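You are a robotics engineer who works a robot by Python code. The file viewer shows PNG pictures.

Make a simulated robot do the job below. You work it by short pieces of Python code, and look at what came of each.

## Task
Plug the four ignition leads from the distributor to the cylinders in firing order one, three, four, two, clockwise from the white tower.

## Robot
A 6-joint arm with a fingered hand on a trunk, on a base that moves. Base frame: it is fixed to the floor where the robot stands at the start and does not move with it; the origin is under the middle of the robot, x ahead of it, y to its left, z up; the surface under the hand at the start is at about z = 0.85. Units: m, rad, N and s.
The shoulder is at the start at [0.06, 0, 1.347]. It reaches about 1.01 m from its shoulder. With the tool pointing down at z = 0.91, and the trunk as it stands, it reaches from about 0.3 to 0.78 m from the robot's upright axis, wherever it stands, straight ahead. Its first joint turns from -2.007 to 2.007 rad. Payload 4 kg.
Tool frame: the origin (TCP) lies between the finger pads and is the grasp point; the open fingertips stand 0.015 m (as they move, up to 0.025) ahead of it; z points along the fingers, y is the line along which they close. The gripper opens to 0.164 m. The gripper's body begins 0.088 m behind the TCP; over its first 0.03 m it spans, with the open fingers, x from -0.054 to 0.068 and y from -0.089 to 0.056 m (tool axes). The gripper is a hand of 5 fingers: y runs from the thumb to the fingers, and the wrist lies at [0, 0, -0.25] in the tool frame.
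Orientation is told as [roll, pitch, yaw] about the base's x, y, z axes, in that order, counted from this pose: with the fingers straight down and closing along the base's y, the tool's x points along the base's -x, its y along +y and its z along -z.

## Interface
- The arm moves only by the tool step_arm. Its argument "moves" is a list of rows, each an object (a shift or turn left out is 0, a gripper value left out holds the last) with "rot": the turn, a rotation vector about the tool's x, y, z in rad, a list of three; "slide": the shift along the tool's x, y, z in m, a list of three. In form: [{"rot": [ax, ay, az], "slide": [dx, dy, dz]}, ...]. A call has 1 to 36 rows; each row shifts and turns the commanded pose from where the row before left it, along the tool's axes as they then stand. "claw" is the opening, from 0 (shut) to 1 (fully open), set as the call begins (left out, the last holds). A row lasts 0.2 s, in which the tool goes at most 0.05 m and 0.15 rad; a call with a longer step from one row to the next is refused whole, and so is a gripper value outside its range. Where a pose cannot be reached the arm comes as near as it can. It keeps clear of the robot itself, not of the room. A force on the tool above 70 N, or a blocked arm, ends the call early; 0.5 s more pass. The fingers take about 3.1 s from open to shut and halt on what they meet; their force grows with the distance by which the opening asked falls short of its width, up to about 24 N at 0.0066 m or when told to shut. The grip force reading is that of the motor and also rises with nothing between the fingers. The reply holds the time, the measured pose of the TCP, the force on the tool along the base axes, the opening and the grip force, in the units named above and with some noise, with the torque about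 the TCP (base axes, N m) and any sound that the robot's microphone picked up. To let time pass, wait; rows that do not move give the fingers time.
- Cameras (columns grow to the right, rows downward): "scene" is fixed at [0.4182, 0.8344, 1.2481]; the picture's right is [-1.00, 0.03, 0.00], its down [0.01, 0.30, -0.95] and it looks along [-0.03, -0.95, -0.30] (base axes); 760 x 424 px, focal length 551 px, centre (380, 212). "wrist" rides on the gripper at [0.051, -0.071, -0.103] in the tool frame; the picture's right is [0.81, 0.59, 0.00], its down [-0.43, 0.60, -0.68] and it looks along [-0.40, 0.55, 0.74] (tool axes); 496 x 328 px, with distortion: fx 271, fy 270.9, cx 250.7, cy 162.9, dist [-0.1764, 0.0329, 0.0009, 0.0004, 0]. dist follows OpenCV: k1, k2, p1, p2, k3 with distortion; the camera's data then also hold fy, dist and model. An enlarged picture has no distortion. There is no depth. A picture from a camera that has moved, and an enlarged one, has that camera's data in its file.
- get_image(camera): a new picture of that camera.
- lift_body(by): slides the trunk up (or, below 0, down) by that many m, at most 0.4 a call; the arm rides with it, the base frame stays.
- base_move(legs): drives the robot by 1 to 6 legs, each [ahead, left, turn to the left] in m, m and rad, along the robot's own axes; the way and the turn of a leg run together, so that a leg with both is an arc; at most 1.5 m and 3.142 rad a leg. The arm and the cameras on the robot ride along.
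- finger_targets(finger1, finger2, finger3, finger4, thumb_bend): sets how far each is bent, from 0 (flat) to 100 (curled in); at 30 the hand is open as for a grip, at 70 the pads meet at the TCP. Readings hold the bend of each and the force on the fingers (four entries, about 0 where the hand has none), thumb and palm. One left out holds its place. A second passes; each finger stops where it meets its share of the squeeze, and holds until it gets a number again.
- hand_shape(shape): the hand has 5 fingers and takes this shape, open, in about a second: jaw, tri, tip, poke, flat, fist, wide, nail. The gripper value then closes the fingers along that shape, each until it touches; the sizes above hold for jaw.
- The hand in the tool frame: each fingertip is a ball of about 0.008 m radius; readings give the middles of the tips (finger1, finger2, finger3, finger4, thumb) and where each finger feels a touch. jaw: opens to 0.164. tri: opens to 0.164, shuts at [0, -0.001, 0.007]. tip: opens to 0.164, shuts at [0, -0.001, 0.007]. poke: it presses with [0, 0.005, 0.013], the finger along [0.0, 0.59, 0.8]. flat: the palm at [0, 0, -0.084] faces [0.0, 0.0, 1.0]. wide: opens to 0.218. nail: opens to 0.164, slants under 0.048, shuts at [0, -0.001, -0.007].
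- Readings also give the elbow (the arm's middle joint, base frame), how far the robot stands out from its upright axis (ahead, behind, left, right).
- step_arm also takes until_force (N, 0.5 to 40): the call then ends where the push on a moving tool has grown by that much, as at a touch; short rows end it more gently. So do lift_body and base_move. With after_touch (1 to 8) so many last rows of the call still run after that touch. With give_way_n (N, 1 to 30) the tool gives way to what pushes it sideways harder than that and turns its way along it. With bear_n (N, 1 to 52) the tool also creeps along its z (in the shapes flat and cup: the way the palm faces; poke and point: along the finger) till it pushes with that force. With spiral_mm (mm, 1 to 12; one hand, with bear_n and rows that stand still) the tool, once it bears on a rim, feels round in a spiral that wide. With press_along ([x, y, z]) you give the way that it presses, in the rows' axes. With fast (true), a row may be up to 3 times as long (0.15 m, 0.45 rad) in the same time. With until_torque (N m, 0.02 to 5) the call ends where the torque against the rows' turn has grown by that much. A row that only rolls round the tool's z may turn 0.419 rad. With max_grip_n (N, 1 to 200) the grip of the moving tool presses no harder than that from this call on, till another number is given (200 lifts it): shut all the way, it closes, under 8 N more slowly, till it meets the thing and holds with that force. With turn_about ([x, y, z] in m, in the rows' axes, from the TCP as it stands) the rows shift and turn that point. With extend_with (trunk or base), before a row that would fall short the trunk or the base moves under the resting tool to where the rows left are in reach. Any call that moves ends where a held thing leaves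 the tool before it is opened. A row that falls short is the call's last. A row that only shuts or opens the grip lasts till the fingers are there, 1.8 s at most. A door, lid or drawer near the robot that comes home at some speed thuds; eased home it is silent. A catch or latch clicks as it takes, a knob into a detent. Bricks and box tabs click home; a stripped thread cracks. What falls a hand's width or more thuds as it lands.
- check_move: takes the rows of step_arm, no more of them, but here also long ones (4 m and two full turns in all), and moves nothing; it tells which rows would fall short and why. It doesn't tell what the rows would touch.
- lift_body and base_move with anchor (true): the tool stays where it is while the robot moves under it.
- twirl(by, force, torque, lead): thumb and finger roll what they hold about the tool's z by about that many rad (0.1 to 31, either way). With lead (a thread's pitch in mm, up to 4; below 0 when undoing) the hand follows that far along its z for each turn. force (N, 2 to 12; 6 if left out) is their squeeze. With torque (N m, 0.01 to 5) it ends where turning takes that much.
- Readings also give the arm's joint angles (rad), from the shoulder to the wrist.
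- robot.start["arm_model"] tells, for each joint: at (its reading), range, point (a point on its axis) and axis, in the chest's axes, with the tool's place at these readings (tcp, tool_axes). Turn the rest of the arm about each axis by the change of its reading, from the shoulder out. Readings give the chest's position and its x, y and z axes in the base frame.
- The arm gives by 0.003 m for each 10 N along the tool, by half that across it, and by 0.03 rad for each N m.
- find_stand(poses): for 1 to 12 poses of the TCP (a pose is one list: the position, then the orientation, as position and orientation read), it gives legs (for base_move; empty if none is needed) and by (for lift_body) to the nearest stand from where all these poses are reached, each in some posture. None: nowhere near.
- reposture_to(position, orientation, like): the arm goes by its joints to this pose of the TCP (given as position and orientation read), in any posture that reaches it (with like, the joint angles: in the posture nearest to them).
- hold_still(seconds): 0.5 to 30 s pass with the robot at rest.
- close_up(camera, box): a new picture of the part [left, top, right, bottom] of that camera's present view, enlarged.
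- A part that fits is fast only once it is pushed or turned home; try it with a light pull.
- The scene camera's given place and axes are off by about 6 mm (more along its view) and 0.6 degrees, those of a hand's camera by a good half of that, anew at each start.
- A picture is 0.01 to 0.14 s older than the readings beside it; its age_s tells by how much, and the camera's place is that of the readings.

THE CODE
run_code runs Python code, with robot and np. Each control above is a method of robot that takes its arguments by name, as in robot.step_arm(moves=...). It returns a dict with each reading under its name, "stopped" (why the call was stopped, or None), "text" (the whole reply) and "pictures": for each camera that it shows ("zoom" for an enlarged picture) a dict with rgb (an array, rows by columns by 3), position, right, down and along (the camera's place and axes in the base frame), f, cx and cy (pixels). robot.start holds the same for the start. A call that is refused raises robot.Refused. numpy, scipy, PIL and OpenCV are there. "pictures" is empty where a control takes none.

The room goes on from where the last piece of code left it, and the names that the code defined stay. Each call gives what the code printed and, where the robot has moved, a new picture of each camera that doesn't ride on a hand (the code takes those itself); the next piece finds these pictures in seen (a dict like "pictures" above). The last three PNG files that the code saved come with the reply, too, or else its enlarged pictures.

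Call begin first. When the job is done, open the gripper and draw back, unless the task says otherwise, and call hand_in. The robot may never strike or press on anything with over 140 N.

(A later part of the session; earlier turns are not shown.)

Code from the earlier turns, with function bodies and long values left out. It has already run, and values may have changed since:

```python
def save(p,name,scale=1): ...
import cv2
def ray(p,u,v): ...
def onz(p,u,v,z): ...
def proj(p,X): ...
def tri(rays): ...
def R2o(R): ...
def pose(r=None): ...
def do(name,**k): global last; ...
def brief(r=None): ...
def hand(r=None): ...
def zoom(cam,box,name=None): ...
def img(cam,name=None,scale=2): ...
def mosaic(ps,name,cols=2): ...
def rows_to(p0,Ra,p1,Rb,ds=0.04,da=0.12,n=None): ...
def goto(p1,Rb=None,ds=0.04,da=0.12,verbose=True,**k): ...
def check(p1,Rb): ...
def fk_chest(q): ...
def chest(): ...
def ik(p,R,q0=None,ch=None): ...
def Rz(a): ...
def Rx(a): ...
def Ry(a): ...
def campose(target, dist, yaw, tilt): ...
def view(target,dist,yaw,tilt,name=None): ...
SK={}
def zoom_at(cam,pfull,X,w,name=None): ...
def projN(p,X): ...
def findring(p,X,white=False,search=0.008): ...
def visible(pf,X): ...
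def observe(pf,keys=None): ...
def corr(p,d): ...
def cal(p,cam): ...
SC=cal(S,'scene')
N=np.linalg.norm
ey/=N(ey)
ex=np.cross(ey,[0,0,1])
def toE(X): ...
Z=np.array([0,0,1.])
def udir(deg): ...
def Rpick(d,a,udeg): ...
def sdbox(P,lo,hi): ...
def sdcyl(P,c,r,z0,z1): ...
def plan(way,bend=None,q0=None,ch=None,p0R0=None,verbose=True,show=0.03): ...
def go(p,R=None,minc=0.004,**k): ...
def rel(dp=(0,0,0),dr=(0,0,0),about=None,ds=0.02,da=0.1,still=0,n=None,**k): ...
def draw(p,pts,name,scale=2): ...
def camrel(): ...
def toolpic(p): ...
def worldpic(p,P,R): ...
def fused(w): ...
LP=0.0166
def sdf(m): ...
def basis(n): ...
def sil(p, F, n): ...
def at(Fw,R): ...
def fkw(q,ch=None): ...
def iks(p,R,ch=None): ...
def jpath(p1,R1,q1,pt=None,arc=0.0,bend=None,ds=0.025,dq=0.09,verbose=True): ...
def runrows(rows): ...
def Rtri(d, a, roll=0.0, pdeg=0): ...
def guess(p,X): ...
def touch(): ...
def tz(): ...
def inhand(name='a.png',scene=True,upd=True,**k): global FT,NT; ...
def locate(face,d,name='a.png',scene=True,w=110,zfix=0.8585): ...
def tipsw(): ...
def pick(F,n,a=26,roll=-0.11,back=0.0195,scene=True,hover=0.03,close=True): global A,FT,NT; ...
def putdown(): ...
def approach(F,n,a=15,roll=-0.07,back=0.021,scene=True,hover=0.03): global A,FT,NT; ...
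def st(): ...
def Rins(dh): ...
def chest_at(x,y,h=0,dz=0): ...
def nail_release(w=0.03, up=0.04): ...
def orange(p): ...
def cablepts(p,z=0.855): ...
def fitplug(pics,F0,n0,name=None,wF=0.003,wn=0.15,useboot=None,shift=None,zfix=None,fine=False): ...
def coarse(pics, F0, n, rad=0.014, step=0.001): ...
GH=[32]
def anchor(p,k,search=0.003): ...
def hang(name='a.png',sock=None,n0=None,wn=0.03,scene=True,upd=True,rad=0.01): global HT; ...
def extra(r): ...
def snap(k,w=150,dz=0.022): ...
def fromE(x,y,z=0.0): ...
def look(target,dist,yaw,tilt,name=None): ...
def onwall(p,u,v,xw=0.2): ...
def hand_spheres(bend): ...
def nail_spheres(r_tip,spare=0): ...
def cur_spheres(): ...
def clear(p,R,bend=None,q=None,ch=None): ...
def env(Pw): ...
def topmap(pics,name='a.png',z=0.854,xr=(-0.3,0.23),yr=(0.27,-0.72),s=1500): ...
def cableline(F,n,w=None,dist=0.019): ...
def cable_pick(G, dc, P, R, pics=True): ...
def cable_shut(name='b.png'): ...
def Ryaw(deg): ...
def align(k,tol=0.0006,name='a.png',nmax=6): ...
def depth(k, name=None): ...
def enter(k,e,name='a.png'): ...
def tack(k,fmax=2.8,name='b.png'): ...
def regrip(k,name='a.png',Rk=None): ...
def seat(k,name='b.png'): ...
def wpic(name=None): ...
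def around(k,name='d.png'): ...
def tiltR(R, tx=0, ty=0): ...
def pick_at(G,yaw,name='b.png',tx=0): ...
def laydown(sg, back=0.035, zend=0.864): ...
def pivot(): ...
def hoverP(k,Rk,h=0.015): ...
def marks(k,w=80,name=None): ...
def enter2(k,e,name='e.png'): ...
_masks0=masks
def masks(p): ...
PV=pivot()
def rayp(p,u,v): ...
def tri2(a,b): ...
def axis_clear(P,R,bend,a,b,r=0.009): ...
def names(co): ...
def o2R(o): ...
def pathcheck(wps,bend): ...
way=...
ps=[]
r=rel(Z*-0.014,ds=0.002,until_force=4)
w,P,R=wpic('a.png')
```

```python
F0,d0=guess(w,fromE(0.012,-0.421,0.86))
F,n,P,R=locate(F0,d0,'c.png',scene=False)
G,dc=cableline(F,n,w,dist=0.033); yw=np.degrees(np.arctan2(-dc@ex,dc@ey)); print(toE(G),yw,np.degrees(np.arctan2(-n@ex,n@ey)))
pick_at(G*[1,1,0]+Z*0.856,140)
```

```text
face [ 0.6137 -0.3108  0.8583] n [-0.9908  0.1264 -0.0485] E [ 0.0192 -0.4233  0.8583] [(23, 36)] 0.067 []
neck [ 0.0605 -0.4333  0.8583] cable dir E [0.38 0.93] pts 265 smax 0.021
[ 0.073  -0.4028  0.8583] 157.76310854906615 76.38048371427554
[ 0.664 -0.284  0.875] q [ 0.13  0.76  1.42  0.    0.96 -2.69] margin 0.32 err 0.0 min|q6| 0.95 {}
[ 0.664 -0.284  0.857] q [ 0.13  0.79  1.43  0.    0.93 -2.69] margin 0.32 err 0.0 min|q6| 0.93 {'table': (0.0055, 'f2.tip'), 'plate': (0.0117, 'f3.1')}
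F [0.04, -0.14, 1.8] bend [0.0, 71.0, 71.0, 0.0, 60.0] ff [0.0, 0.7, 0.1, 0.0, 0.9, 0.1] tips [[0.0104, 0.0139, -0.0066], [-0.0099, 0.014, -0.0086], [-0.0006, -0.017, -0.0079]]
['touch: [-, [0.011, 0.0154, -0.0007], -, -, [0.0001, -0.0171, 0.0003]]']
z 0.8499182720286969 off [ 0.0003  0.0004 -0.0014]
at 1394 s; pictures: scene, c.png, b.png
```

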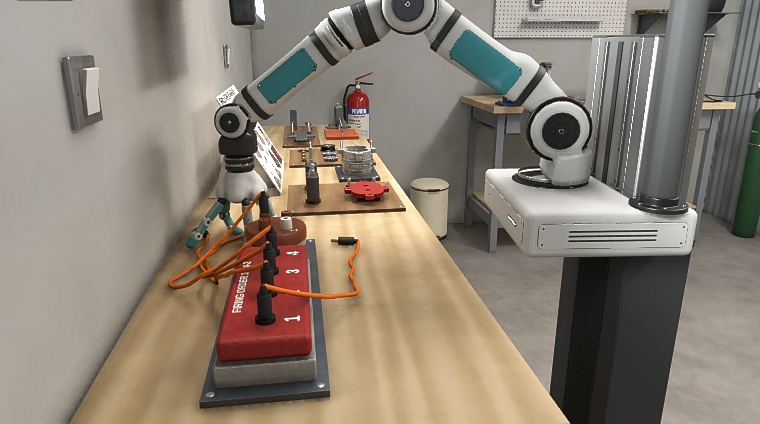

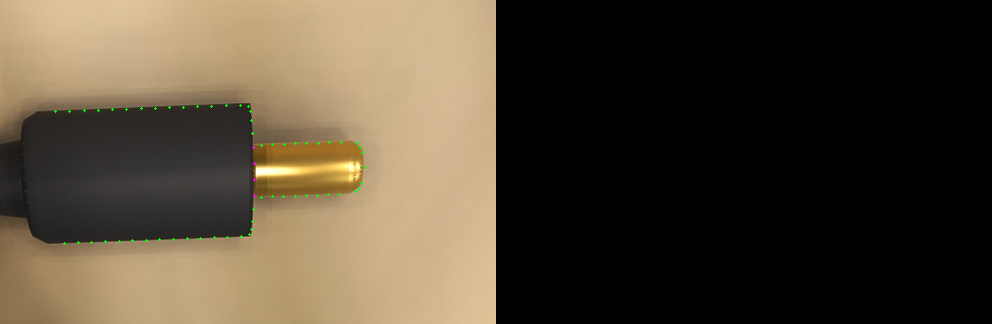

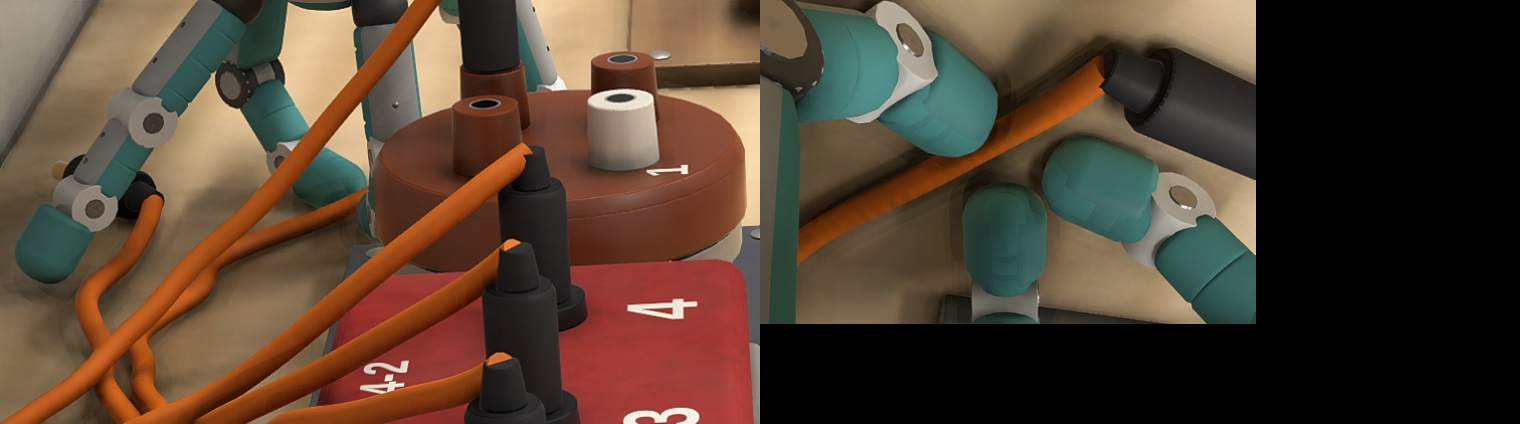

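```python
def neck_tool(u,v,box=(160,90,340,230),z=0.8583):
    zz=zoom('wrist',list(box)); P,R=fused(zz); zz=worldpic(zz,P,R); X=onz(zz,u,v,z); return R.T@(X-P),P,R
nt,P,R=neck_tool(1103-760,72); print(nt)
d=R@np.array([nt[0]-0.0195,nt[1]+0.002,0]); d[2]=0.002
rel(Z*0.002,ds=0.002); d[2]=0; rel(d,ds=0.002,still=2); st()
r=rel((0,0,-0.006),ds=0.002,until_force=3.0); st()
mosaic([zoom('wrist',[160,90,340,230])],'a.png',1)
```

```text
[ 0.0301 -0.0101 -0.0082]
F [-0.17, 0.22, -0.24] bend [0.0, 71.0, 71.0, 0.0, 59.0] ff [0.0, 0.1, 0.0, 0.0, 0.0, 0.0] tips [[0.0102, 0.0152, -0.0068], [-0.0099, 0.014, -0.0086], [-0.0003, -0.0174, -0.0075]]
[]
F [-0.04, -0.55, 1.08] bend [0.0, 71.0, 71.0, 0.0, 60.0] ff [0.1, 0.0, 0.0, 0.1, 0.7, 0.1] tips [[0.0097, 0.0136, -0.007], [-0.0099, 0.014, -0.0086], [0.0, -0.0167, -0.0074]]
['touch: [-, -, -, -, [0.0001, -0.0171, -0.0007]]']
at 1398 s; pictures: scene, a.png
```

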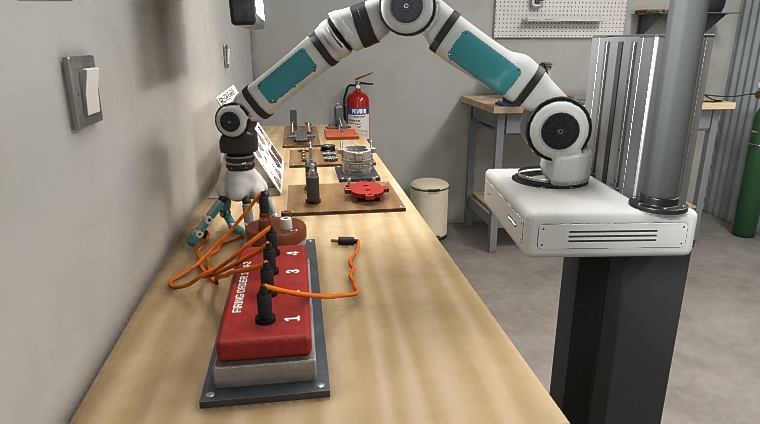

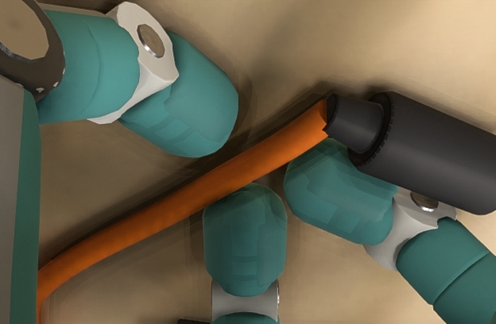

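```python
nt,P,R=neck_tool(325,114); print(nt)
cable_shut('a.png')
go(fromE(0.04,-0.42,0.925),tiltR(Ryaw(130),4,0),ds=0.005,da=0.04,verbose=False)
st(); do('hold_still',seconds=3)
P,R=pose(); HT=PV+R.T@(-Z)*0.0425; h=hang('b.png',scene=False); PV=pivot(); print(PV)
for yaw in(112,120,128):
  for tx in(4,8):
    Rk=tiltR(Ryaw(yaw),tx,0); hov=hoverP('t3',Rk,0.01); print(yaw,tx)
    gp=SK['t3']+Z*(0.0425+0.011)-Rk@np.array([0,0,-0.0075])
    plan([(hov-Z*0.022,Rk)],p0R0=(hov,Rk)); plan([(gp,Rk)],p0R0=(hov-Z*0.018,Rk),bend=(0.022,0)); plan([(gp-Z*0.018,Rk)],p0R0=(gp,Rk),bend=(0.012,27))
```

```text
[ 0.0218 -0.0028 -0.0072]
F [0.48, 0.05, 5.91] bend [15.0, 74.0, 73.0, 13.0, 64.0] ff [3.2, 0.1, 0.0, 3.2, 0.1, 0.1] tips [[0.0069, 0.0081, -0.0069], [-0.0061, 0.0093, -0.0069], [0.0008, -0.0088, -0.0067]]
['touch: [[0.1026, -0.0329, 0.0027], -, -, [-0.1048, -0.0337, 0.0029], -]']
z 0.8529343682990873 grip 17.7 0.0018
F [-0.19, 0.16, -0.01] bend [27.0, 74.0, 73.0, 27.0, 64.0] ff [0.1, 0.0, 0.0, 0.0, 0.1, 0.0] tips [[0.0069, 0.0081, -0.0069], [-0.007, 0.009, -0.0061], [0.0008, -0.0088, -0.0067]]
[]
grip 18.1 0.0021
F [-0.41, 0.07, -0.45] bend [27.0, 74.0, 73.0, 27.0, 64.0] ff [0.0, 0.0, 0.0, 0.1, 0.1, 0.0] tips [[0.0069, 0.0081, -0.0069], [-0.007, 0.009, -0.0061], [0.0008, -0.0088, -0.0067]]
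[]
face [ 0.6168 -0.3245  0.8899] n [-0.0584  0.0251 -0.998 ] tool [0.027 0.001 0.034] [(0, 40)] 0.072 [ 0. -0.] 
[ 0.0248 -0.0011 -0.0084]
112 4
[ 0.618 -0.123  0.978] q [-0.14  0.46  1.63 -0.    0.98 -1.93] margin 0.44 err 0.0 min|q6| 0.98 {'plug_t4': (0.0254, 'f5.1'), 't2': (0.0221, 'f1.tip'), 'lamp1': (0.0196, 'arm')}
[ 0.596 -0.135  0.984] q [-0.12  0.39  1.72 -0.    0.96 -1.95] margin 0.45 err 0.0 min|q6| 0.96 {'plug_t4': (0.0014, 'f5.2'), 'lamp1': (0.0135, 'arm')}
[ 0.596 -0.135  0.966] q [-0.12  0.42  1.73 -0.    0.92 -1.95] margin 0.49 err 0.0 min|q6| 0.92 {'dist': (0.0291, 'f1.tip'), 't1': (0.0289, 'f2.2'), 't3': (0.0258, 'f2.tip'), 't4': (0.0299, 'f5.2'), 'plug_t4': (0.0002, 'f5.1'), 't2': (0.0199, 'f1.tip'), 'lamp1': (0.0219, 'arm')}
112 8
[ 0.618 -0.123  0.98 ] q [-0.14  0.42  1.7  -0.    0.89 -1.92] margin 0.53 err 0.0 min|q6| 0.89 {'plug_t4': (0.0249, 'f5.1'), 't2': (0.0189, 'f1.tip'), 'lamp1': (0.0224, 'arm')}
[ 0.597 -0.135  0.984] q [-0.12  0.35  1.78 -0.    0.87 -1.94] margin 0.55 err 0.0 min|q6| 0.87 {'plug_t4': (0.0014, 'f5.2'), 'lamp1': (0.0174, 'wrist')}
[ 0.597 -0.135  0.966] q [-0.12  0.38  1.8  -0.    0.83 -1.94] margin 0.59 err 0.0 min|q6| 0.83 {'dist': (0.0242, 'f1.tip'), 't1': (0.0273, 'f2.2'), 't3': (0.0251, 'f2.tip'), 'plug_t4': (-0.0009, 'f5.1'), 't2': (0.0161, 'f1.tip'), 'lamp1': (0.0294, 'wrist')}
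120 4
[ 0.616 -0.12   0.978] q [-0.15  0.45  1.64 -0.    0.98 -2.06] margin 0.44 err 0.0 min|q6| 0.98 {'plug_t4': (0.0238, 'f1.1'), 't2': (0.0227, 'f1.tip'), 'lamp1': (0.0227, 'arm')}
[ 0.596 -0.135  0.984] q [-0.12  0.39  1.72 -0.    0.96 -2.09] margin 0.45 err 0.0 min|q6| 0.96 {'plug_t4': (0.0065, 'f5.2'), 'lamp1': (0.0135, 'arm')}
[ 0.596 -0.135  0.966] q [-0.12  0.42  1.73 -0.    0.92 -2.09] margin 0.49 err 0.0 min|q6| 0.92 {'dist': (0.0298, 'f1.tip'), 't1': (0.028, 'f2.2'), 't3': (0.0257, 'f2.tip'), 'plug_t4': (0.0045, 'f5.2'), 't2': (0.0202, 'f1.tip'), 'lamp1': (0.0219, 'arm')}
120 8
[ 0.616 -0.12   0.98 ] q [-0.15  0.41  1.71 -0.01  0.88 -2.06] margin 0.53 err 0.0 min|q6| 0.88 {'plug_t4': (0.023, 'f1.2'), 't2': (0.02, 'f1.tip'), 'lamp1': (0.0254, 'arm')}
[ 0.597 -0.135  0.984] q [-0.12  0.35  1.78 -0.    0.87 -2.08] margin 0.55 err 0.0 min|q6| 0.87 {'plug_t4': (0.0064, 'f5.2'), 'lamp1': (0.0174, 'wrist')}
[ 0.597 -0.135  0.966] q [-0.12  0.38  1.8  -0.    0.83 -2.08] margin 0.59 err 0.0 min|q6| 0.83 {'dist': (0.0255, 'f1.tip'), 't1': (0.0261, 'f2.2'), 't3': (0.025, 'f2.tip'), 'plug_t4': (0.0047, 'f5.1'), 't2': (0.0171, 'f1.tip'), 'lamp1': (0.0294, 'wrist')}
128 4
[ 0.613 -0.117  0.978] q [-0.15  0.45  1.65 -0.    0.97 -2.19] margin 0.44 err 0.0 min|q6| 0.97 {'plug_t4': (0.0187, 'f1.1'), 't2': (0.0245, 'f1.tip'), 'lamp1': (0.0253, 'arm')}
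[ 0.596 -0.135  0.984] q [-0.12  0.39  1.72 -0.    0.96 -2.22] margin 0.45 err 0.0 min|q6| 0.96 {'plug_t4': (0.0113, 'f5.2'), 'lamp1': (0.0135, 'arm')}
[ 0.596 -0.135  0.966] q [-0.12  0.42  1.73 -0.    0.92 -2.22] margin 0.49 err 0.0 min|q6| 0.92 {'t1': (0.0275, 'f2.2'), 't3': (0.0257, 'f2.tip'), 'plug_t4': (0.0086, 'f5.2'), 't2': (0.0229, 'f1.tip'), 'lamp1': (0.0219, 'arm')}
128 8
[ 0.614 -0.117  0.98 ] q [-0.15  0.41  1.71 -0.01  0.88 -2.19] margin 0.53 err 0.0 min|q6| 0.88 {'t4': (0.0295, 'f1.tip'), 'plug_t4': (0.018, 'f1.2'), 't2': (0.0225, 'f1.tip'), 'lamp1': (0.0284, 'arm')}
[ 0.597 -0.135  0.984] q [-0.12  0.35  1.78 -0.    0.87 -2.22] margin 0.55 err 0.0 min|q6| 0.87 {'plug_t4': (0.0112, 'f5.2'), 'lamp1': (0.0174, 'wrist')}
[ 0.597 -0.135  0.966] q [-0.12  0.38  1.8  -0.    0.83 -2.22] margin 0.59 err 0.0 min|q6| 0.83 {'dist': (0.027, 'f1.tip'), 't1': (0.0256, 'f2.2'), 't3': (0.0249, 'f2.tip'), 'plug_t4': (0.0089, 'f5.2'), 't2': (0.0206, 'f1.tip'), 'lamp1': (0.0294, 'wrist')}
at 1411 s; pictures: scene, a.png, b.png
```

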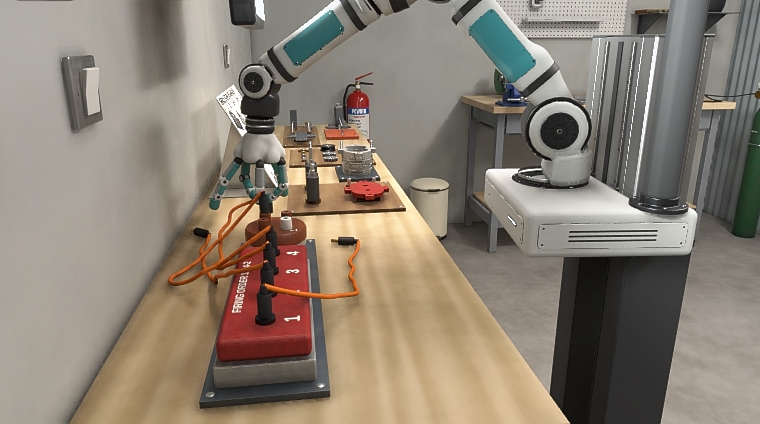

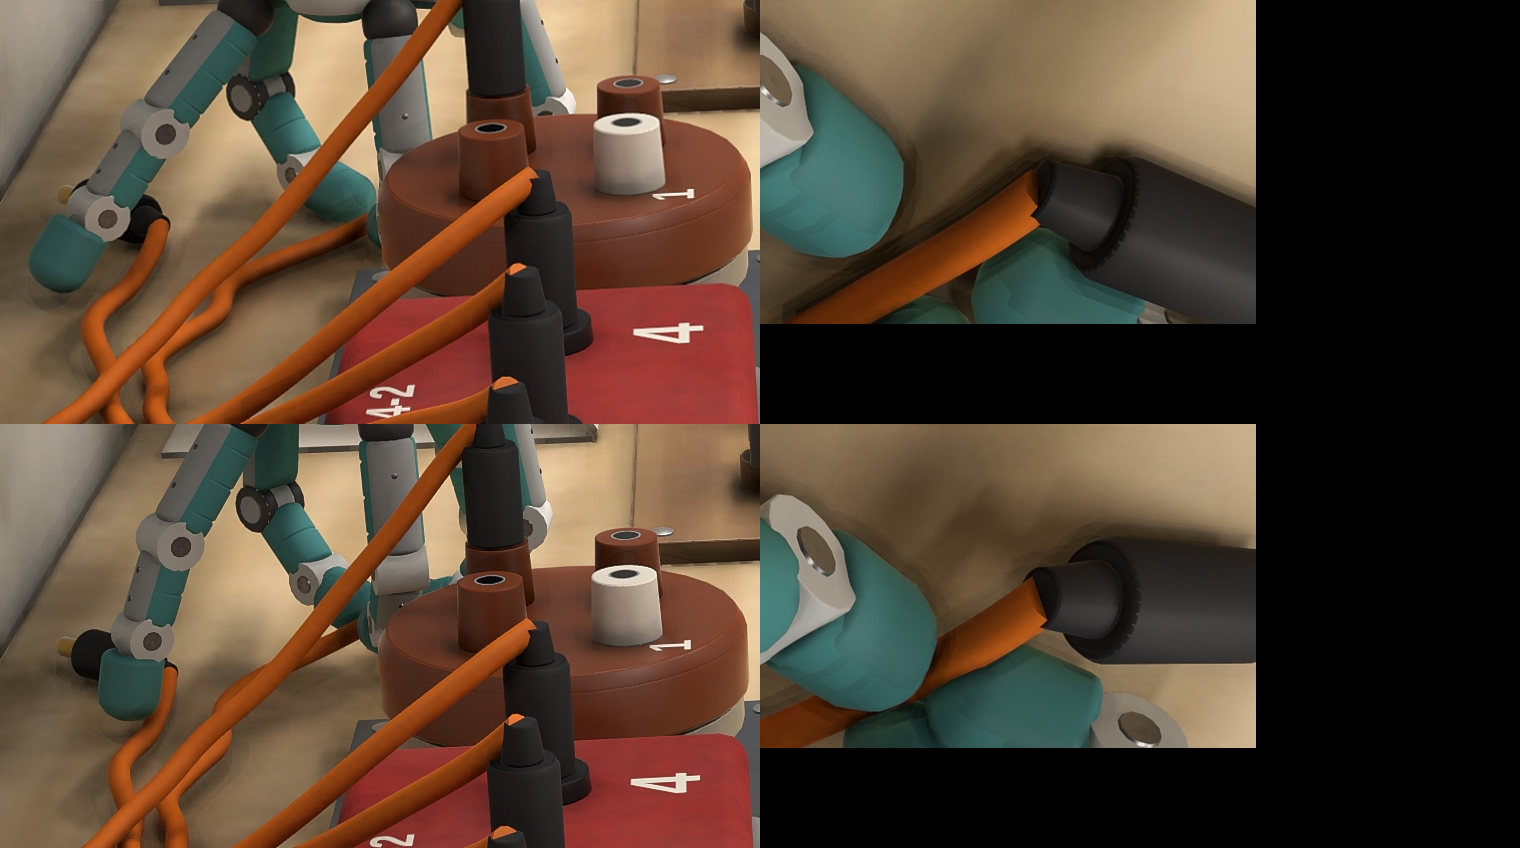

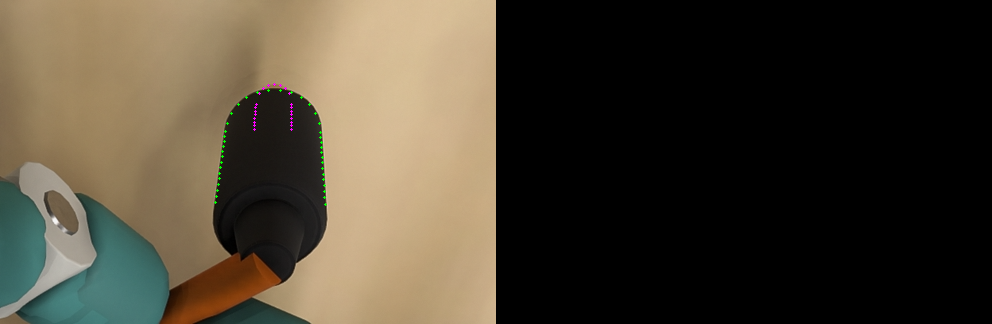

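```python
Rk=tiltR(Ryaw(118),6,0); hov=hoverP('t3',Rk,0.012)
way=[(fromE(0.025,-0.40,0.97),tiltR(Ryaw(118),16,0)),(fromE(0.005,-0.37,1.028),tiltR(Ryaw(108),25,2)),(fromE(0.005,-0.29,1.04),tiltR(Ryaw(108),22,4)),(fromE(0.015,-0.22,1.04),tiltR(Ryaw(118),14,2)),(fromE(0.04,-0.165,1.03),tiltR(Ryaw(130),6,0)),(hov+ey*0.03+Z*0.004,Rk),(hov,Rk)]
plan(way); ps=[]
for pw,Rw in way:
    go(pw,Rw,ds=0.006,da=0.03,verbose=False); r=do('hold_still',seconds=0.5); print(r['mean force']); ps.append(zoom_at('scene',SC,fromE(0.08,-0.25,0.94),220))
    if N(r['mean force'])>2.5: break
mosaic(ps[-4:],'a.png')
st(); do('hold_still',seconds=5)
P,R=pose(); HT=PV+R.T@(-Z)*0.0425
h=hang('b.png','t3'); w,P,R=wpic('c.png')
```

```text
[ 0.617 -0.287  0.97 ] q [ 0.18  0.36  1.83  0.13  0.69 -2.44] margin 0.47 err 0.0 min|q6| 0.69 {'lamp1': (0.023, 'arm')}
[ 0.594 -0.259  1.028] q [ 0.13  0.14  2.01  0.13  0.57 -2.23] margin 0.45 err 0.0 min|q6| 0.57 {}
[ 0.585 -0.18   1.04 ] q [-0.07  0.11  1.99 -0.08  0.65 -1.88] margin 0.43 err 0.0 min|q6| 0.58 {}
[ 0.587 -0.109  1.04 ] q [-0.2   0.22  1.83 -0.07  0.85 -1.94] margin 0.46 err 0.0 min|q6| 0.72 {}
[ 0.606 -0.052  1.03 ] q [-0.27  0.39  1.6  -0.02  1.05 -2.1 ] margin 0.37 err 0.0 min|q6| 0.91 {}
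[ 0.613 -0.091  1.007] q [-0.2   0.41  1.64 -0.01  0.99 -1.97] margin 0.4 err 0.0 min|q6| 0.99 {}
[ 0.616 -0.12   1.003] q [-0.14  0.41  1.65 -0.    0.98 -2.03] margin 0.43 err 0.0 min|q6| 0.98 {'plug_t4': (0.0274, 'f1.2'), 'lamp1': (0.0166, 'arm')}
[-0.57, -0.2, -0.24]
[0.36, -0.5, -0.66]
[0.23, -0.03, -0.41]
[0.21, -0.06, -0.53]
[0.22, -0.27, 0.08]
[0.16, -0.33, 0.25]
[-0.08, -0.1, -0.31]
F [0.01, -0.23, -0.46] bend [27.0, 74.0, 73.0, 27.0, 64.0] ff [0.0, 0.0, 0.0, 0.1, 0.0, 0.0] tips [[0.0056, 0.0097, -0.0067], [-0.0064, 0.008, -0.0062], [0.0008, -0.0088, -0.0067]]
[]
face [ 0.593  -0.1343  0.9677] n [-0.0035 -0.0405 -0.9992] tool [0.0282 0.0036 0.034 ] [(19, 24), (0, 24)] 0.143 [ 0.1  0.  -0.1  0. ] ('tip off mm', array([-2.8,  0.6, 13. ]), [array([-0.68, -0.89]), None])
at 1443 s; pictures: scene, a.png, b.png, c.png
```

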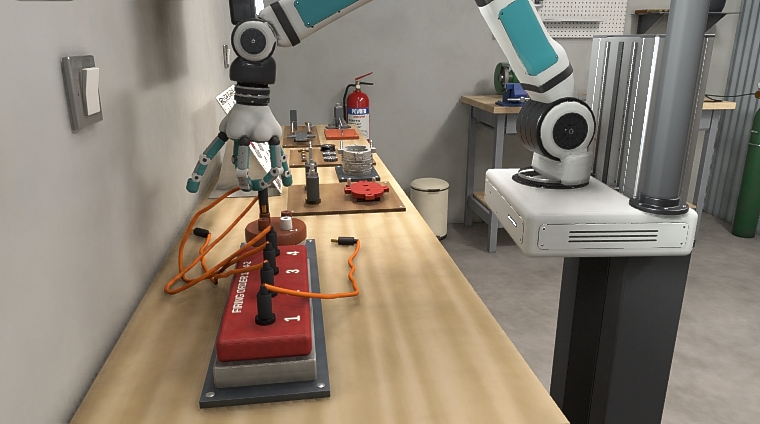

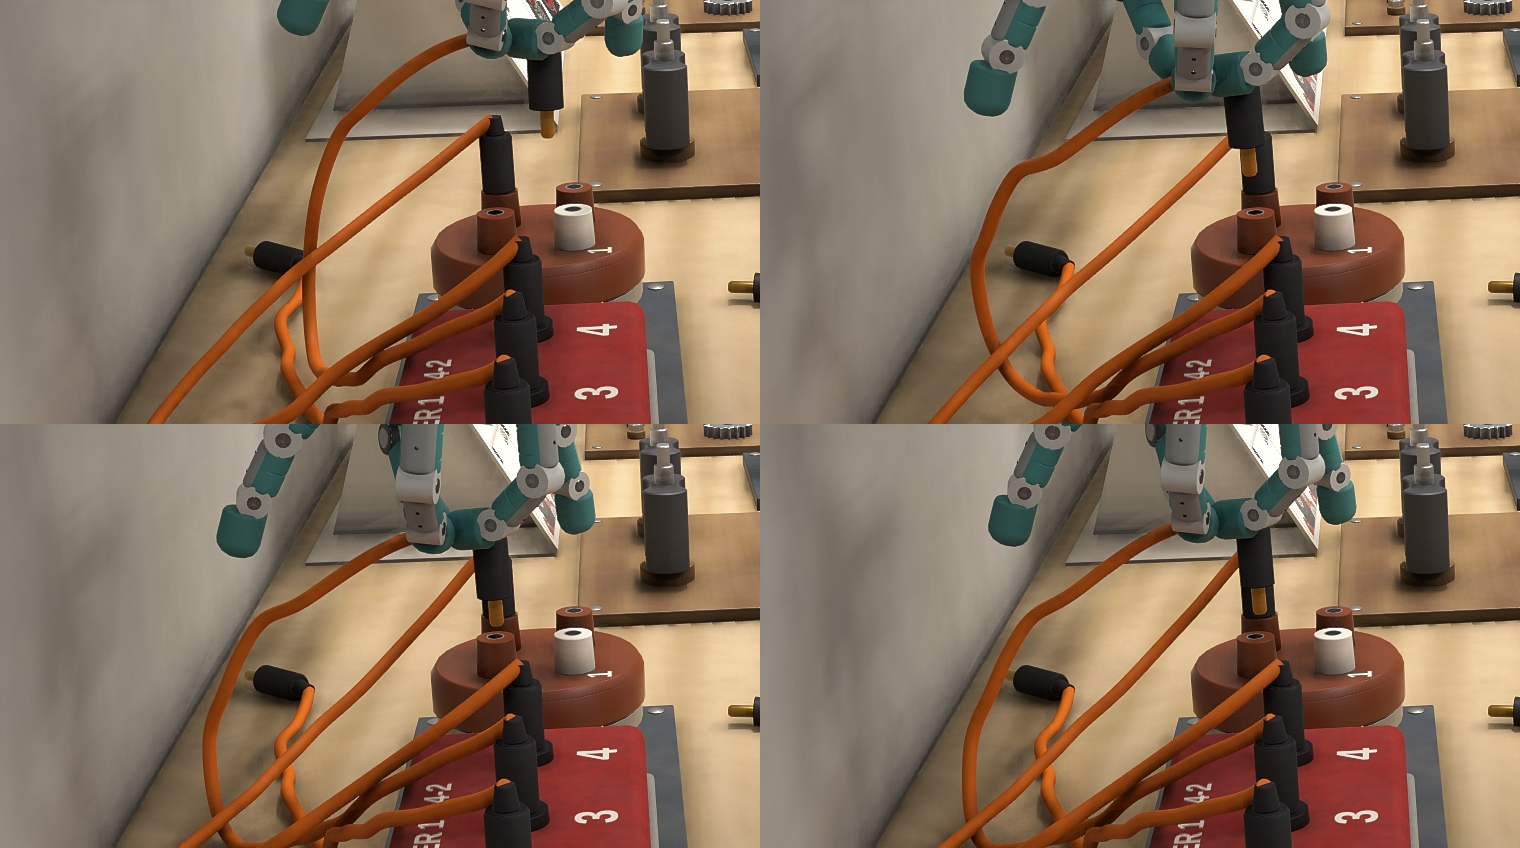

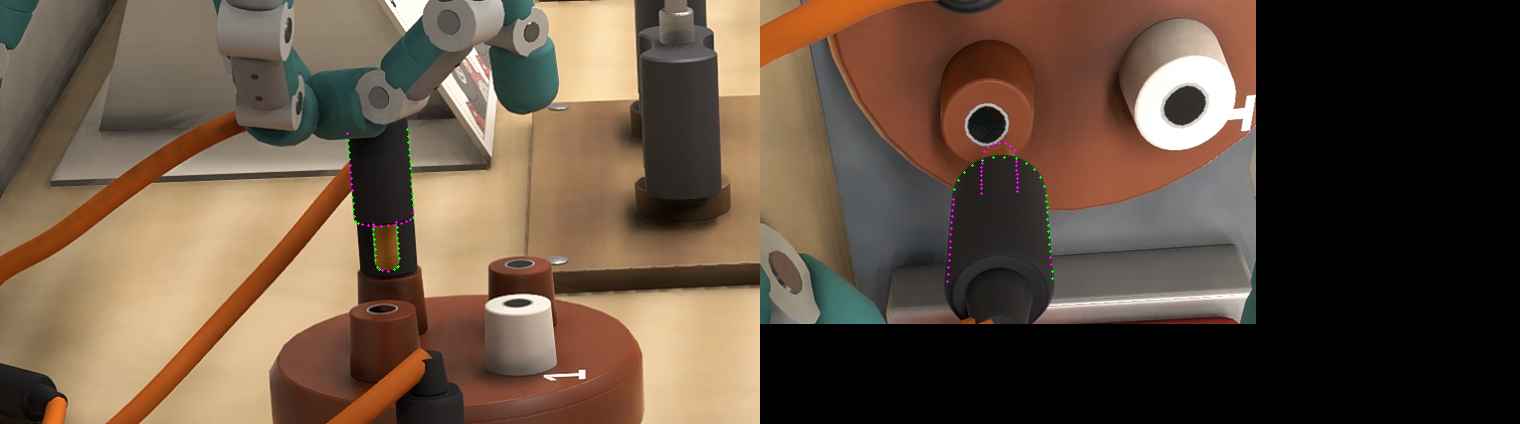

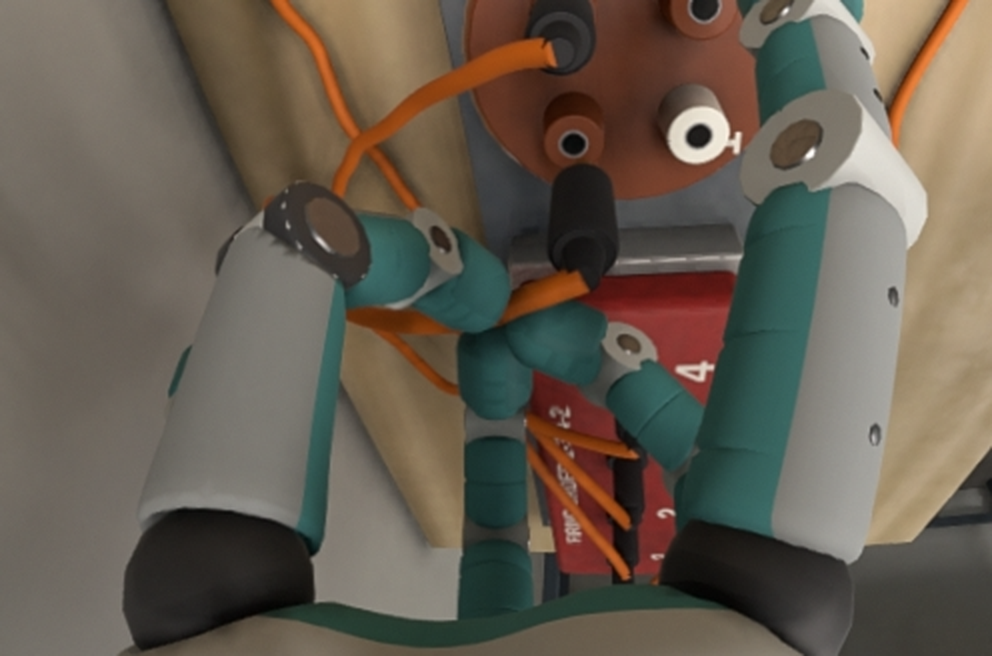

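```python
do('hold_still',seconds=3)
e=align('t3',name='c.png',tol=0.0007); print(e)
if N(e[:2])<0.0009 and e[2]<0.006:
    do('hold_still',seconds=1.5); enter2('t3',e); h=hang(None,'t3',upd=False)
```

```text
face [ 0.5931 -0.1342  0.9678] n [-0.0078  0.0021 -1.    ] tool [0.0282 0.0036 0.0339] [(17, 24), (0, 24)] 0.156 [ 0.   0.  -0.1  0. ] ('tip off mm', array([-2.9,  1.3, 13.1]), [array([-0.66, -0.9 ]), None])
face [ 0.5931 -0.1342  0.9679] n [-0.0084 -0.0012 -1.    ] tool [0.0282 0.0036 0.0338] [(17, 24), (0, 25)] 0.145 [ 0.1  0.  -0.1  0. ] ('tip off mm', array([-2.9,  1.2, 13.2]), [array([-0.66, -0.9 ]), None])
face [ 0.5954 -0.1348  0.9678] n [-0.0184  0.0096 -0.9998] tool [0.029  0.0034 0.0337] [(18, 19), (0, 25)] 0.14 [ 0.1  0.  -0.2  0. ] ('tip off mm', array([-0.7,  0.8, 13.1]), [array([-0.86, -0.01]), None])
face [ 0.5957 -0.1348  0.9675] n [-0.0196  0.0635 -0.9978] tool [0.0287 0.0033 0.034 ] [(16, 22), (0, 25)] 0.162 [ 0.  -0.  -0.1  0. ] ('tip off mm', array([-0.4,  1.7, 12.8]), [array([-0.85, -0.09]), None])
face [ 0.5959 -0.1361  0.9589] n [-0.0045  0.0463 -0.9989] tool [0.0285 0.0035 0.0346] [(11, 16), (0, 29)] 0.184 [ 0.1 -0.  -1.1  0. ] ('tip off mm', array([0. , 0.2, 4.2]), [None, None])
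face [ 0.596  -0.1368  0.9588] n [-0.0033  0.0393 -0.9992] tool [0.0288 0.0029 0.0347] [(12, 14), (0, 29)] 0.144 [ 0.1 -0.  -0.2  0. ] ('tip off mm', array([ 0.1, -0.6,  4.1]), [array([-0.75,  0.56]), None])
[ 0.0001 -0.0002  0.0042]
[0.621, -0.1229, 0.9879] [0.26, -0.36, 0.98] ['stops so far: 1']
face [ 0.598  -0.1376  0.9539] n [ 0.0201  0.007  -0.9998] tool [0.028  0.0026 0.0314] [(12, 17), (0, 28)] 0.125 [ 0.1 -0.  -1.4  0. ] ('tip off mm', array([ 2.5, -2. , -0.8]), [None, None])
at 1461 s; pictures: scene, c.png, e.png
```

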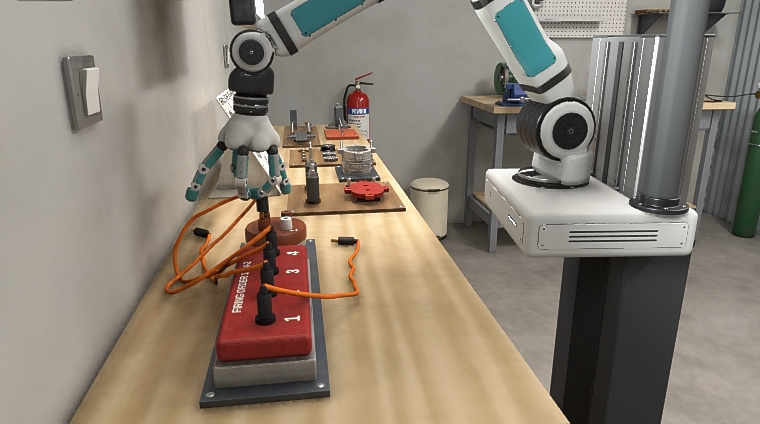

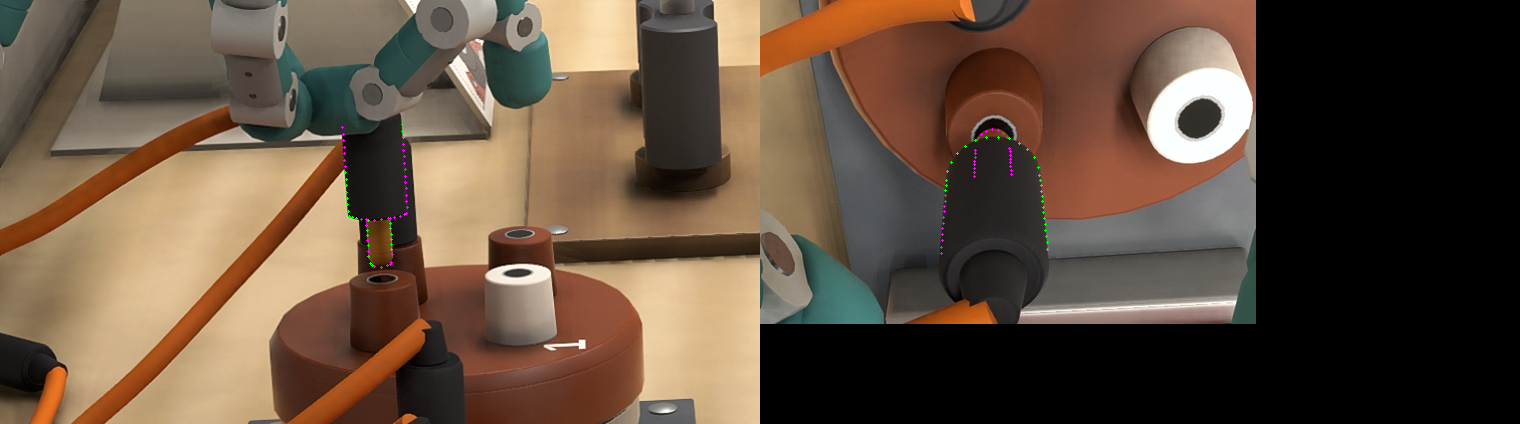

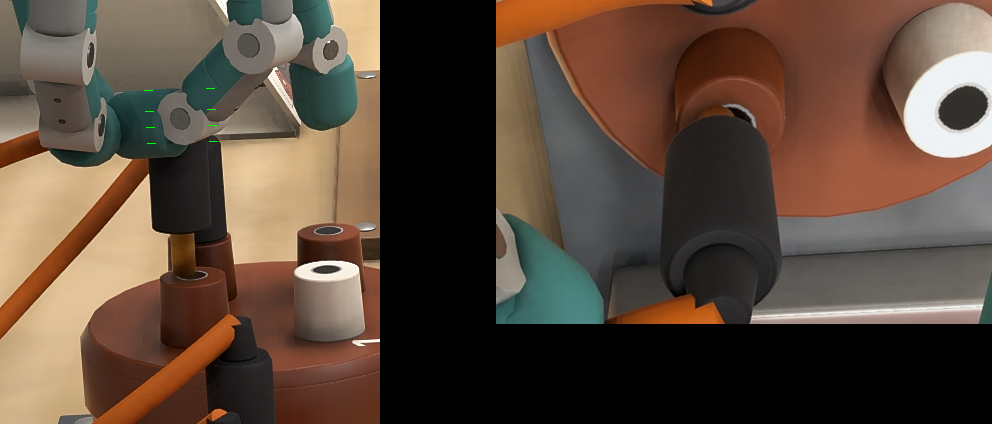

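```python
def align2(k,tol=0.0007,name='a.png',nmax=8,hz=0.0022):
    for it in range(nmax):
        do('hold_still',seconds=2.0); h1=hang(None,k); do('hold_still',seconds=0.55); h=hang(name,k)
        e1=h1[0]+h1[1]*LP-SK[k]; e2=h[0]+h[1]*LP-SK[k]; e=(e1+e2)/2
        if N(e[:2])<tol and 0.0006<e[2]<hz+0.0015 and N(e1-e2)<0.001: return e
        if N(e1-e2)>=0.001 and N(e[:2])<0.0015: continue
        if N(e[:2])>0.0025 and e[2]>0.012: rel([-e[0],-e[1],0],ds=0.002)
        else: rel([-e[0]*0.9,-e[1]*0.9,-e[2]+hz],ds=0.0012 if e[2]>0.008 else 0.0004)
    return e
rel(Z*0.0075,ds=0.001,still=2); P,R=pose(); HT=PV+R.T@(-Z)*0.0425
e=align2('t3',name='c.png'); print(e)
if N(e[:2])<0.0008 and e[2]<0.004:
    enter2('t3',e*[0,0,1]); h=hang(None,'t3',upd=False)
```

```text
face [ 0.5959 -0.1365  0.9585] n [-0.0192 -0.0053 -0.9998] tool [0.0296 0.0037 0.0329] [(10, 16), (0, 29)] 0.156 [-0. -0.  0. -0.] ('tip off mm', array([-0.2, -1.1,  3.7]), [array([-1.37, -0.47]), array([0.19, 0.04])])
face [ 0.5962 -0.1358  0.9577] n [-0.0243  0.1001 -0.9947] tool [0.029  0.0042 0.0337] [(12, 13), (0, 30)] 0.169 [ 0. -0. -0. -0.] ('tip off mm', array([0. , 1.3, 3. ]), [array([-1.35, -0.44]), None])
face [ 0.5967 -0.1371  0.9581] n [ 0.0058 -0.0153 -0.9999] tool [0.0292 0.0029 0.0333] [(8, 14), (0, 29)] 0.138 [ 0.1 -0.  -1.4  0. ] ('tip off mm', array([ 1. , -1.9,  3.4]), [None, None])
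face [ 0.5965 -0.1361  0.9578] n [-0.0067  0.039  -0.9992] tool [0.0289 0.0038 0.0336] [(14, 14), (0, 29)] 0.144 [ 0.1 -0.  -0.2  0. ] ('tip off mm', array([0.5, 0. , 3.1]), [array([-1.37, -0.46]), None])
face [ 0.5966 -0.1365  0.9582] n [ 0.0016  0.0044 -1.    ] tool [0.029  0.0034 0.0332] [(11, 13), (0, 29)] 0.154 [ 0.1 -0.  -0.2  0. ] ('tip off mm', array([ 0.8, -1. ,  3.5]), [array([-1.36, -0.48]), None])
face [ 0.5964 -0.1361  0.9578] n [-0.0087  0.0464 -0.9989] tool [0.0289 0.0039 0.0337] [(13, 13), (0, 29)] 0.151 [ 0.1 -0.  -0.3  0. ] ('tip off mm', array([0.5, 0.2, 3.1]), [array([-1.33, -0.52]), None])
face [ 0.5966 -0.1364  0.9581] n [ 0.0029  0.0098 -0.9999] tool [0.0289 0.0035 0.0334] [(12, 13), (0, 29)] 0.169 [ 0.1 -0.  -0.1  0. ] ('tip off mm', array([ 0.9, -0.7,  3.4]), [array([-1.36, -0.42]), None])
face [ 0.5965 -0.1361  0.9578] n [-0.0053  0.0354 -0.9994] tool [0.0289 0.0038 0.0336] [(12, 14), (0, 29)] 0.126 [ 0.1 -0.  -0.2  0. ] ('tip off mm', array([ 0.6, -0.1,  3.1]), [array([-1.33, -0.5 ]), None])
face [ 0.5966 -0.1355  0.9571] n [ 0.0046  0.0179 -0.9998] tool [0.0288 0.0028 0.034 ] [(12, 14), (0, 28)] 0.153 [ 0.1 -0.  -0.2  0. ] ('tip off mm', array([0.9, 0.2, 2.4]), [array([-0.81,  0.17]), None])
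face [ 0.5967 -0.1355  0.9572] n [ 0.0061  0.0033 -1.    ] tool [0.0287 0.0029 0.0339] [(12, 15), (0, 28)] 0.144 [ 0.1 -0.  -0.2  0. ] ('tip off mm', array([1. , 0.1, 2.4]), [array([-0.78,  0.18]), None])
face [ 0.5928 -0.1315  0.9586] n [-0.0203 -0.0154 -0.9997] tool [0.0271 0.0072 0.0319] [(7, 25), (0, 9)] 0.21 [ 0.2 -0.  -1.5  0. ] ('tip off mm', array([-3.3,  3.8,  3.9]), [array([0.02, 0.1 ]), None])
face [ 0.5951 -0.1353  0.9565] n [-0.0173  0.087  -0.9961] tool [0.0276 0.0028 0.0342] [(6, 17), (0, 30)] 0.145 [-0.  -0.   0.5 -0.1] ('tip off mm', array([-1. ,  1.6,  1.9]), [None, None])
face [ 0.5965 -0.1391  0.9562] n [-0.017   0.0617 -0.9979] tool [0.0293 0.003  0.0339] [(12, 15), (0, 32)] 0.181 [ 0.1 -0.  -1.6  0. ] ('tip off mm', array([ 0.4, -2.6,  1.5]), [None, None])
face [ 0.597  -0.1387  0.9565] n [-0.0064  0.0397 -0.9992] tool [0.0286 0.0031 0.0337] [(12, 14), (0, 31)] 0.146 [ 0.1 -0.  -1.   0. ] ('tip off mm', array([ 1.1, -2.5,  1.8]), [None, None])
face [ 0.5972 -0.1375  0.956 ] n [-0.0027  0.0227 -0.9997] tool [0.0286 0.0028 0.034 ] [(13, 13), (0, 30)] 0.158 [ 0.1 -0.  -0.8  0. ] ('tip off mm', array([ 1.3, -1.6,  1.3]), [None, None])
face [ 0.597  -0.1371  0.9561] n [-0.0044  0.0165 -0.9999] tool [0.0286 0.0033 0.0338] [(12, 13), (0, 29)] 0.128 [ 0.1 -0.  -1.   0. ] ('tip off mm', array([ 1.1, -1.3,  1.4]), [None, None])
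[ 0.0012 -0.0015  0.0013]
at 1493 s; pictures: scene, c.png
```

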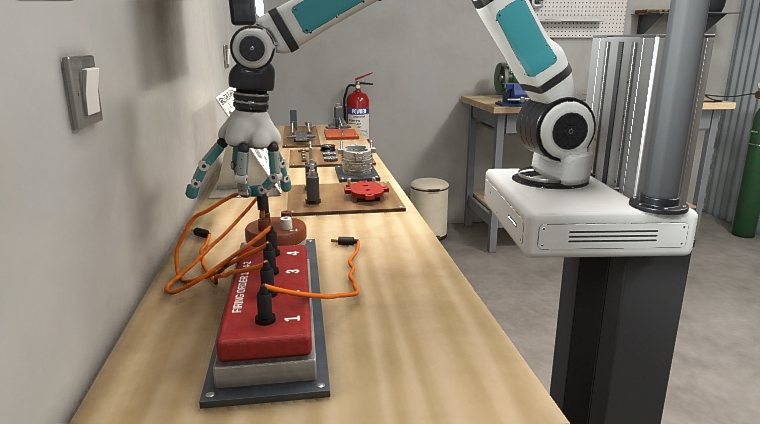

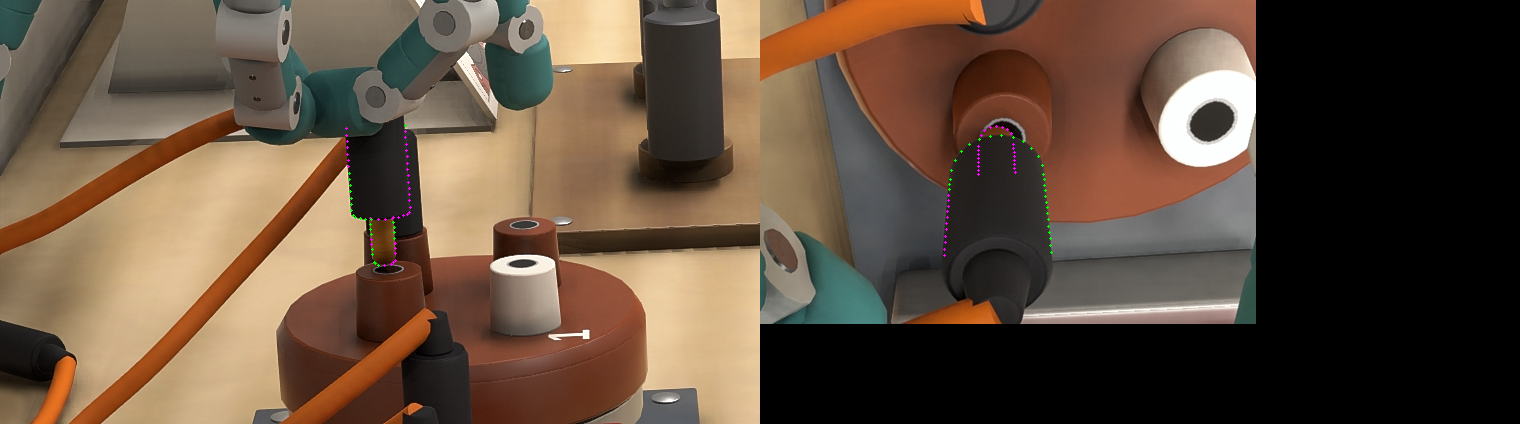

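```python
def masks(p):
    g0=GH[0]; wr=np.asarray(p['rgb']).shape[1]<600
    if wr and g0==16: GH[0]=34
    try: g,dk,t=_masks0(p)
    finally: GH[0]=g0
    if wr and g0==16:
        im=cv2.GaussianBlur(np.asarray(p['rgb']).astype(np.uint8),(3,3),0.6).astype(float)
        dk=dk&((im[...,2]-im[...,0])<DKB[0]).astype(np.uint8)&(im.max(2)<DKB[1]).astype(np.uint8); dk=cv2.morphologyEx(dk,cv2.MORPH_CLOSE,np.ones((5,5),np.uint8)); dk=cv2.morphologyEx(dk,cv2.MORPH_OPEN,np.ones((3,3),np.uint8))
    return g,dk,t
DKB=[7,80]
w,P,R=wpic(); zw=zoom_at('wrist',w,SK['t3']+Z*0.018,150); P,R=fused(zw); zw=worldpic(zw,P,R)
im=np.asarray(zw['rgb']).astype(int); print(im[230,160:320:8])
GH[0]=16; g_,dk_,t_=masks(zw); GH[0]=32
for kk in('t3','t1','t2'): print(kk,projN(zw,SK[kk]),findring(zw,SK[kk],kk=='t1',0.003) if 0<projN(zw,SK[kk])[1] else None)
mosaic([zw,np.repeat(dk_[...,None]*255,3,2)],'a.png')
```

```text
[[ 62  65  68]
 [ 62  65  68]
 [ 62  64  68]
 [ 45  44  43]
 [ 38  35  32]
 [ 38  35  33]
 [ 38  36  34]
 [ 39  36  37]
 [ 41  39  39]
 [ 46  44  44]
 [ 51  49  47]
 [ 47  45  46]
 [ 51  50  49]
 [ 49  47  46]
 [ 51  47  47]
 [ 52  50  49]
 [ 59  56  54]
 [121 122 122]
 [122 122 123]
 [122 123 122]]
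t3 [239.3494 127.7804] (array([237.0532, 126.1842]), np.float64(5.247684306236938))
t1 [450.1128 108.5239] (array([446.7414, 108.2524]), np.float64(13.870348769376141))
t2 [ 482.9984 -128.7336] None
at 1495 s; pictures: a.png
```

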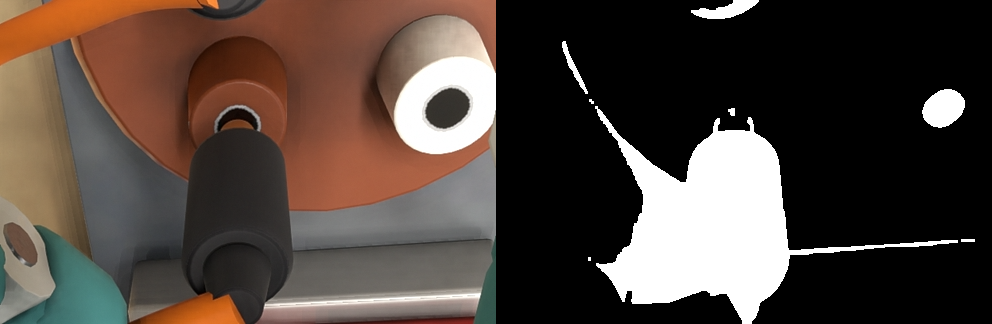

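```python
DKB[:]=[3,80]
def anchor(p,k,search=0.003):
    c0=projN(p,SK[k]); H,W=p['rgb'].shape[:2]
    if not(25<c0[0]<W-25 and 25<c0[1]<H-25): return p,None
    c,s=findring(p,SK[k],k=='t1',search)
    if s<(3.2 if W<600 else 5): return p,None
    dist=(SK[k]-p['position'])@p['along']; e=(c-c0)/p['f']*dist
    q=dict(p); q['position']=p['position']-e[0]*p['right']-e[1]*p['down']
    return q,np.round(e*1e3,2)
def align2(k,tol=0.0007,name='a.png',nmax=8,hz=0.0025):
    for it in range(nmax):
        do('hold_still',seconds=2.0); h1=hang(None,k,wn=0.006); do('hold_still',seconds=0.55); h=hang(name,k,wn=0.006)
        e1=h1[0]+h1[1]*LP-SK[k]; e2=h[0]+h[1]*LP-SK[k]; e=(e1+e2)/2
        if N(e[:2])<tol and 0.0005<e[2]<hz+0.0017 and N(e1-e2)<0.001: return e
        if it==nmax-1: break
        if N(e1-e2)>=0.001 and N(e[:2])<0.002: continue
        if N(e[:2])>0.0025 and e[2]>0.012: rel([-e[0],-e[1],0],ds=0.002)
        else: rel([-e[0]*0.8,-e[1]*0.8,-e[2]+hz],ds=0.0012 if e[2]>0.008 else 0.0004)
    return e
e=align2('t3',name='c.png'); print(e)
if N(e[:2])<0.0008 and e[2]<0.0045:
    enter2('t3',e*[0,0,1]); h=hang(None,'t3',upd=False)
```

```text
face [ 0.5959 -0.1356  0.9571] n [-0.0011  0.006  -1.    ] tool [0.0282 0.0029 0.033 ] [(12, 16), (0, 36)] 0.215 [ 0.1 -0.  -0.4  0. ] ('tip off mm', array([ 0.1, -0. ,  2.4]), [array([-0.45, -0.34]), None])
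face [ 0.596  -0.1356  0.9571] n [ 0.0002  0.0045 -1.    ] tool [0.0281 0.0029 0.0329] [(11, 15), (0, 33)] 0.216 [ 0.1  0.  -0.4  0.1] ('tip off mm', array([ 0.2, -0. ,  2.4]), [array([-0.43, -0.29]), None])
[ 0.0002 -0.      0.0024]
[0.6196, -0.1226, 0.9853] [0.1, -0.47, 0.17] ['stops so far: 1']
face [ 0.5955 -0.1363  0.9507] n [-0.0245  0.0626 -0.9977] tool [0.0291 0.0031 0.0321] [(6, 15), (0, 35)] 0.157 [ 0.1 -0.  -1.4 -0. ] ('tip off mm', array([-0.7,  0.2, -3.9]), [None, None])
at 1501 s; pictures: scene, c.png, e.png
```

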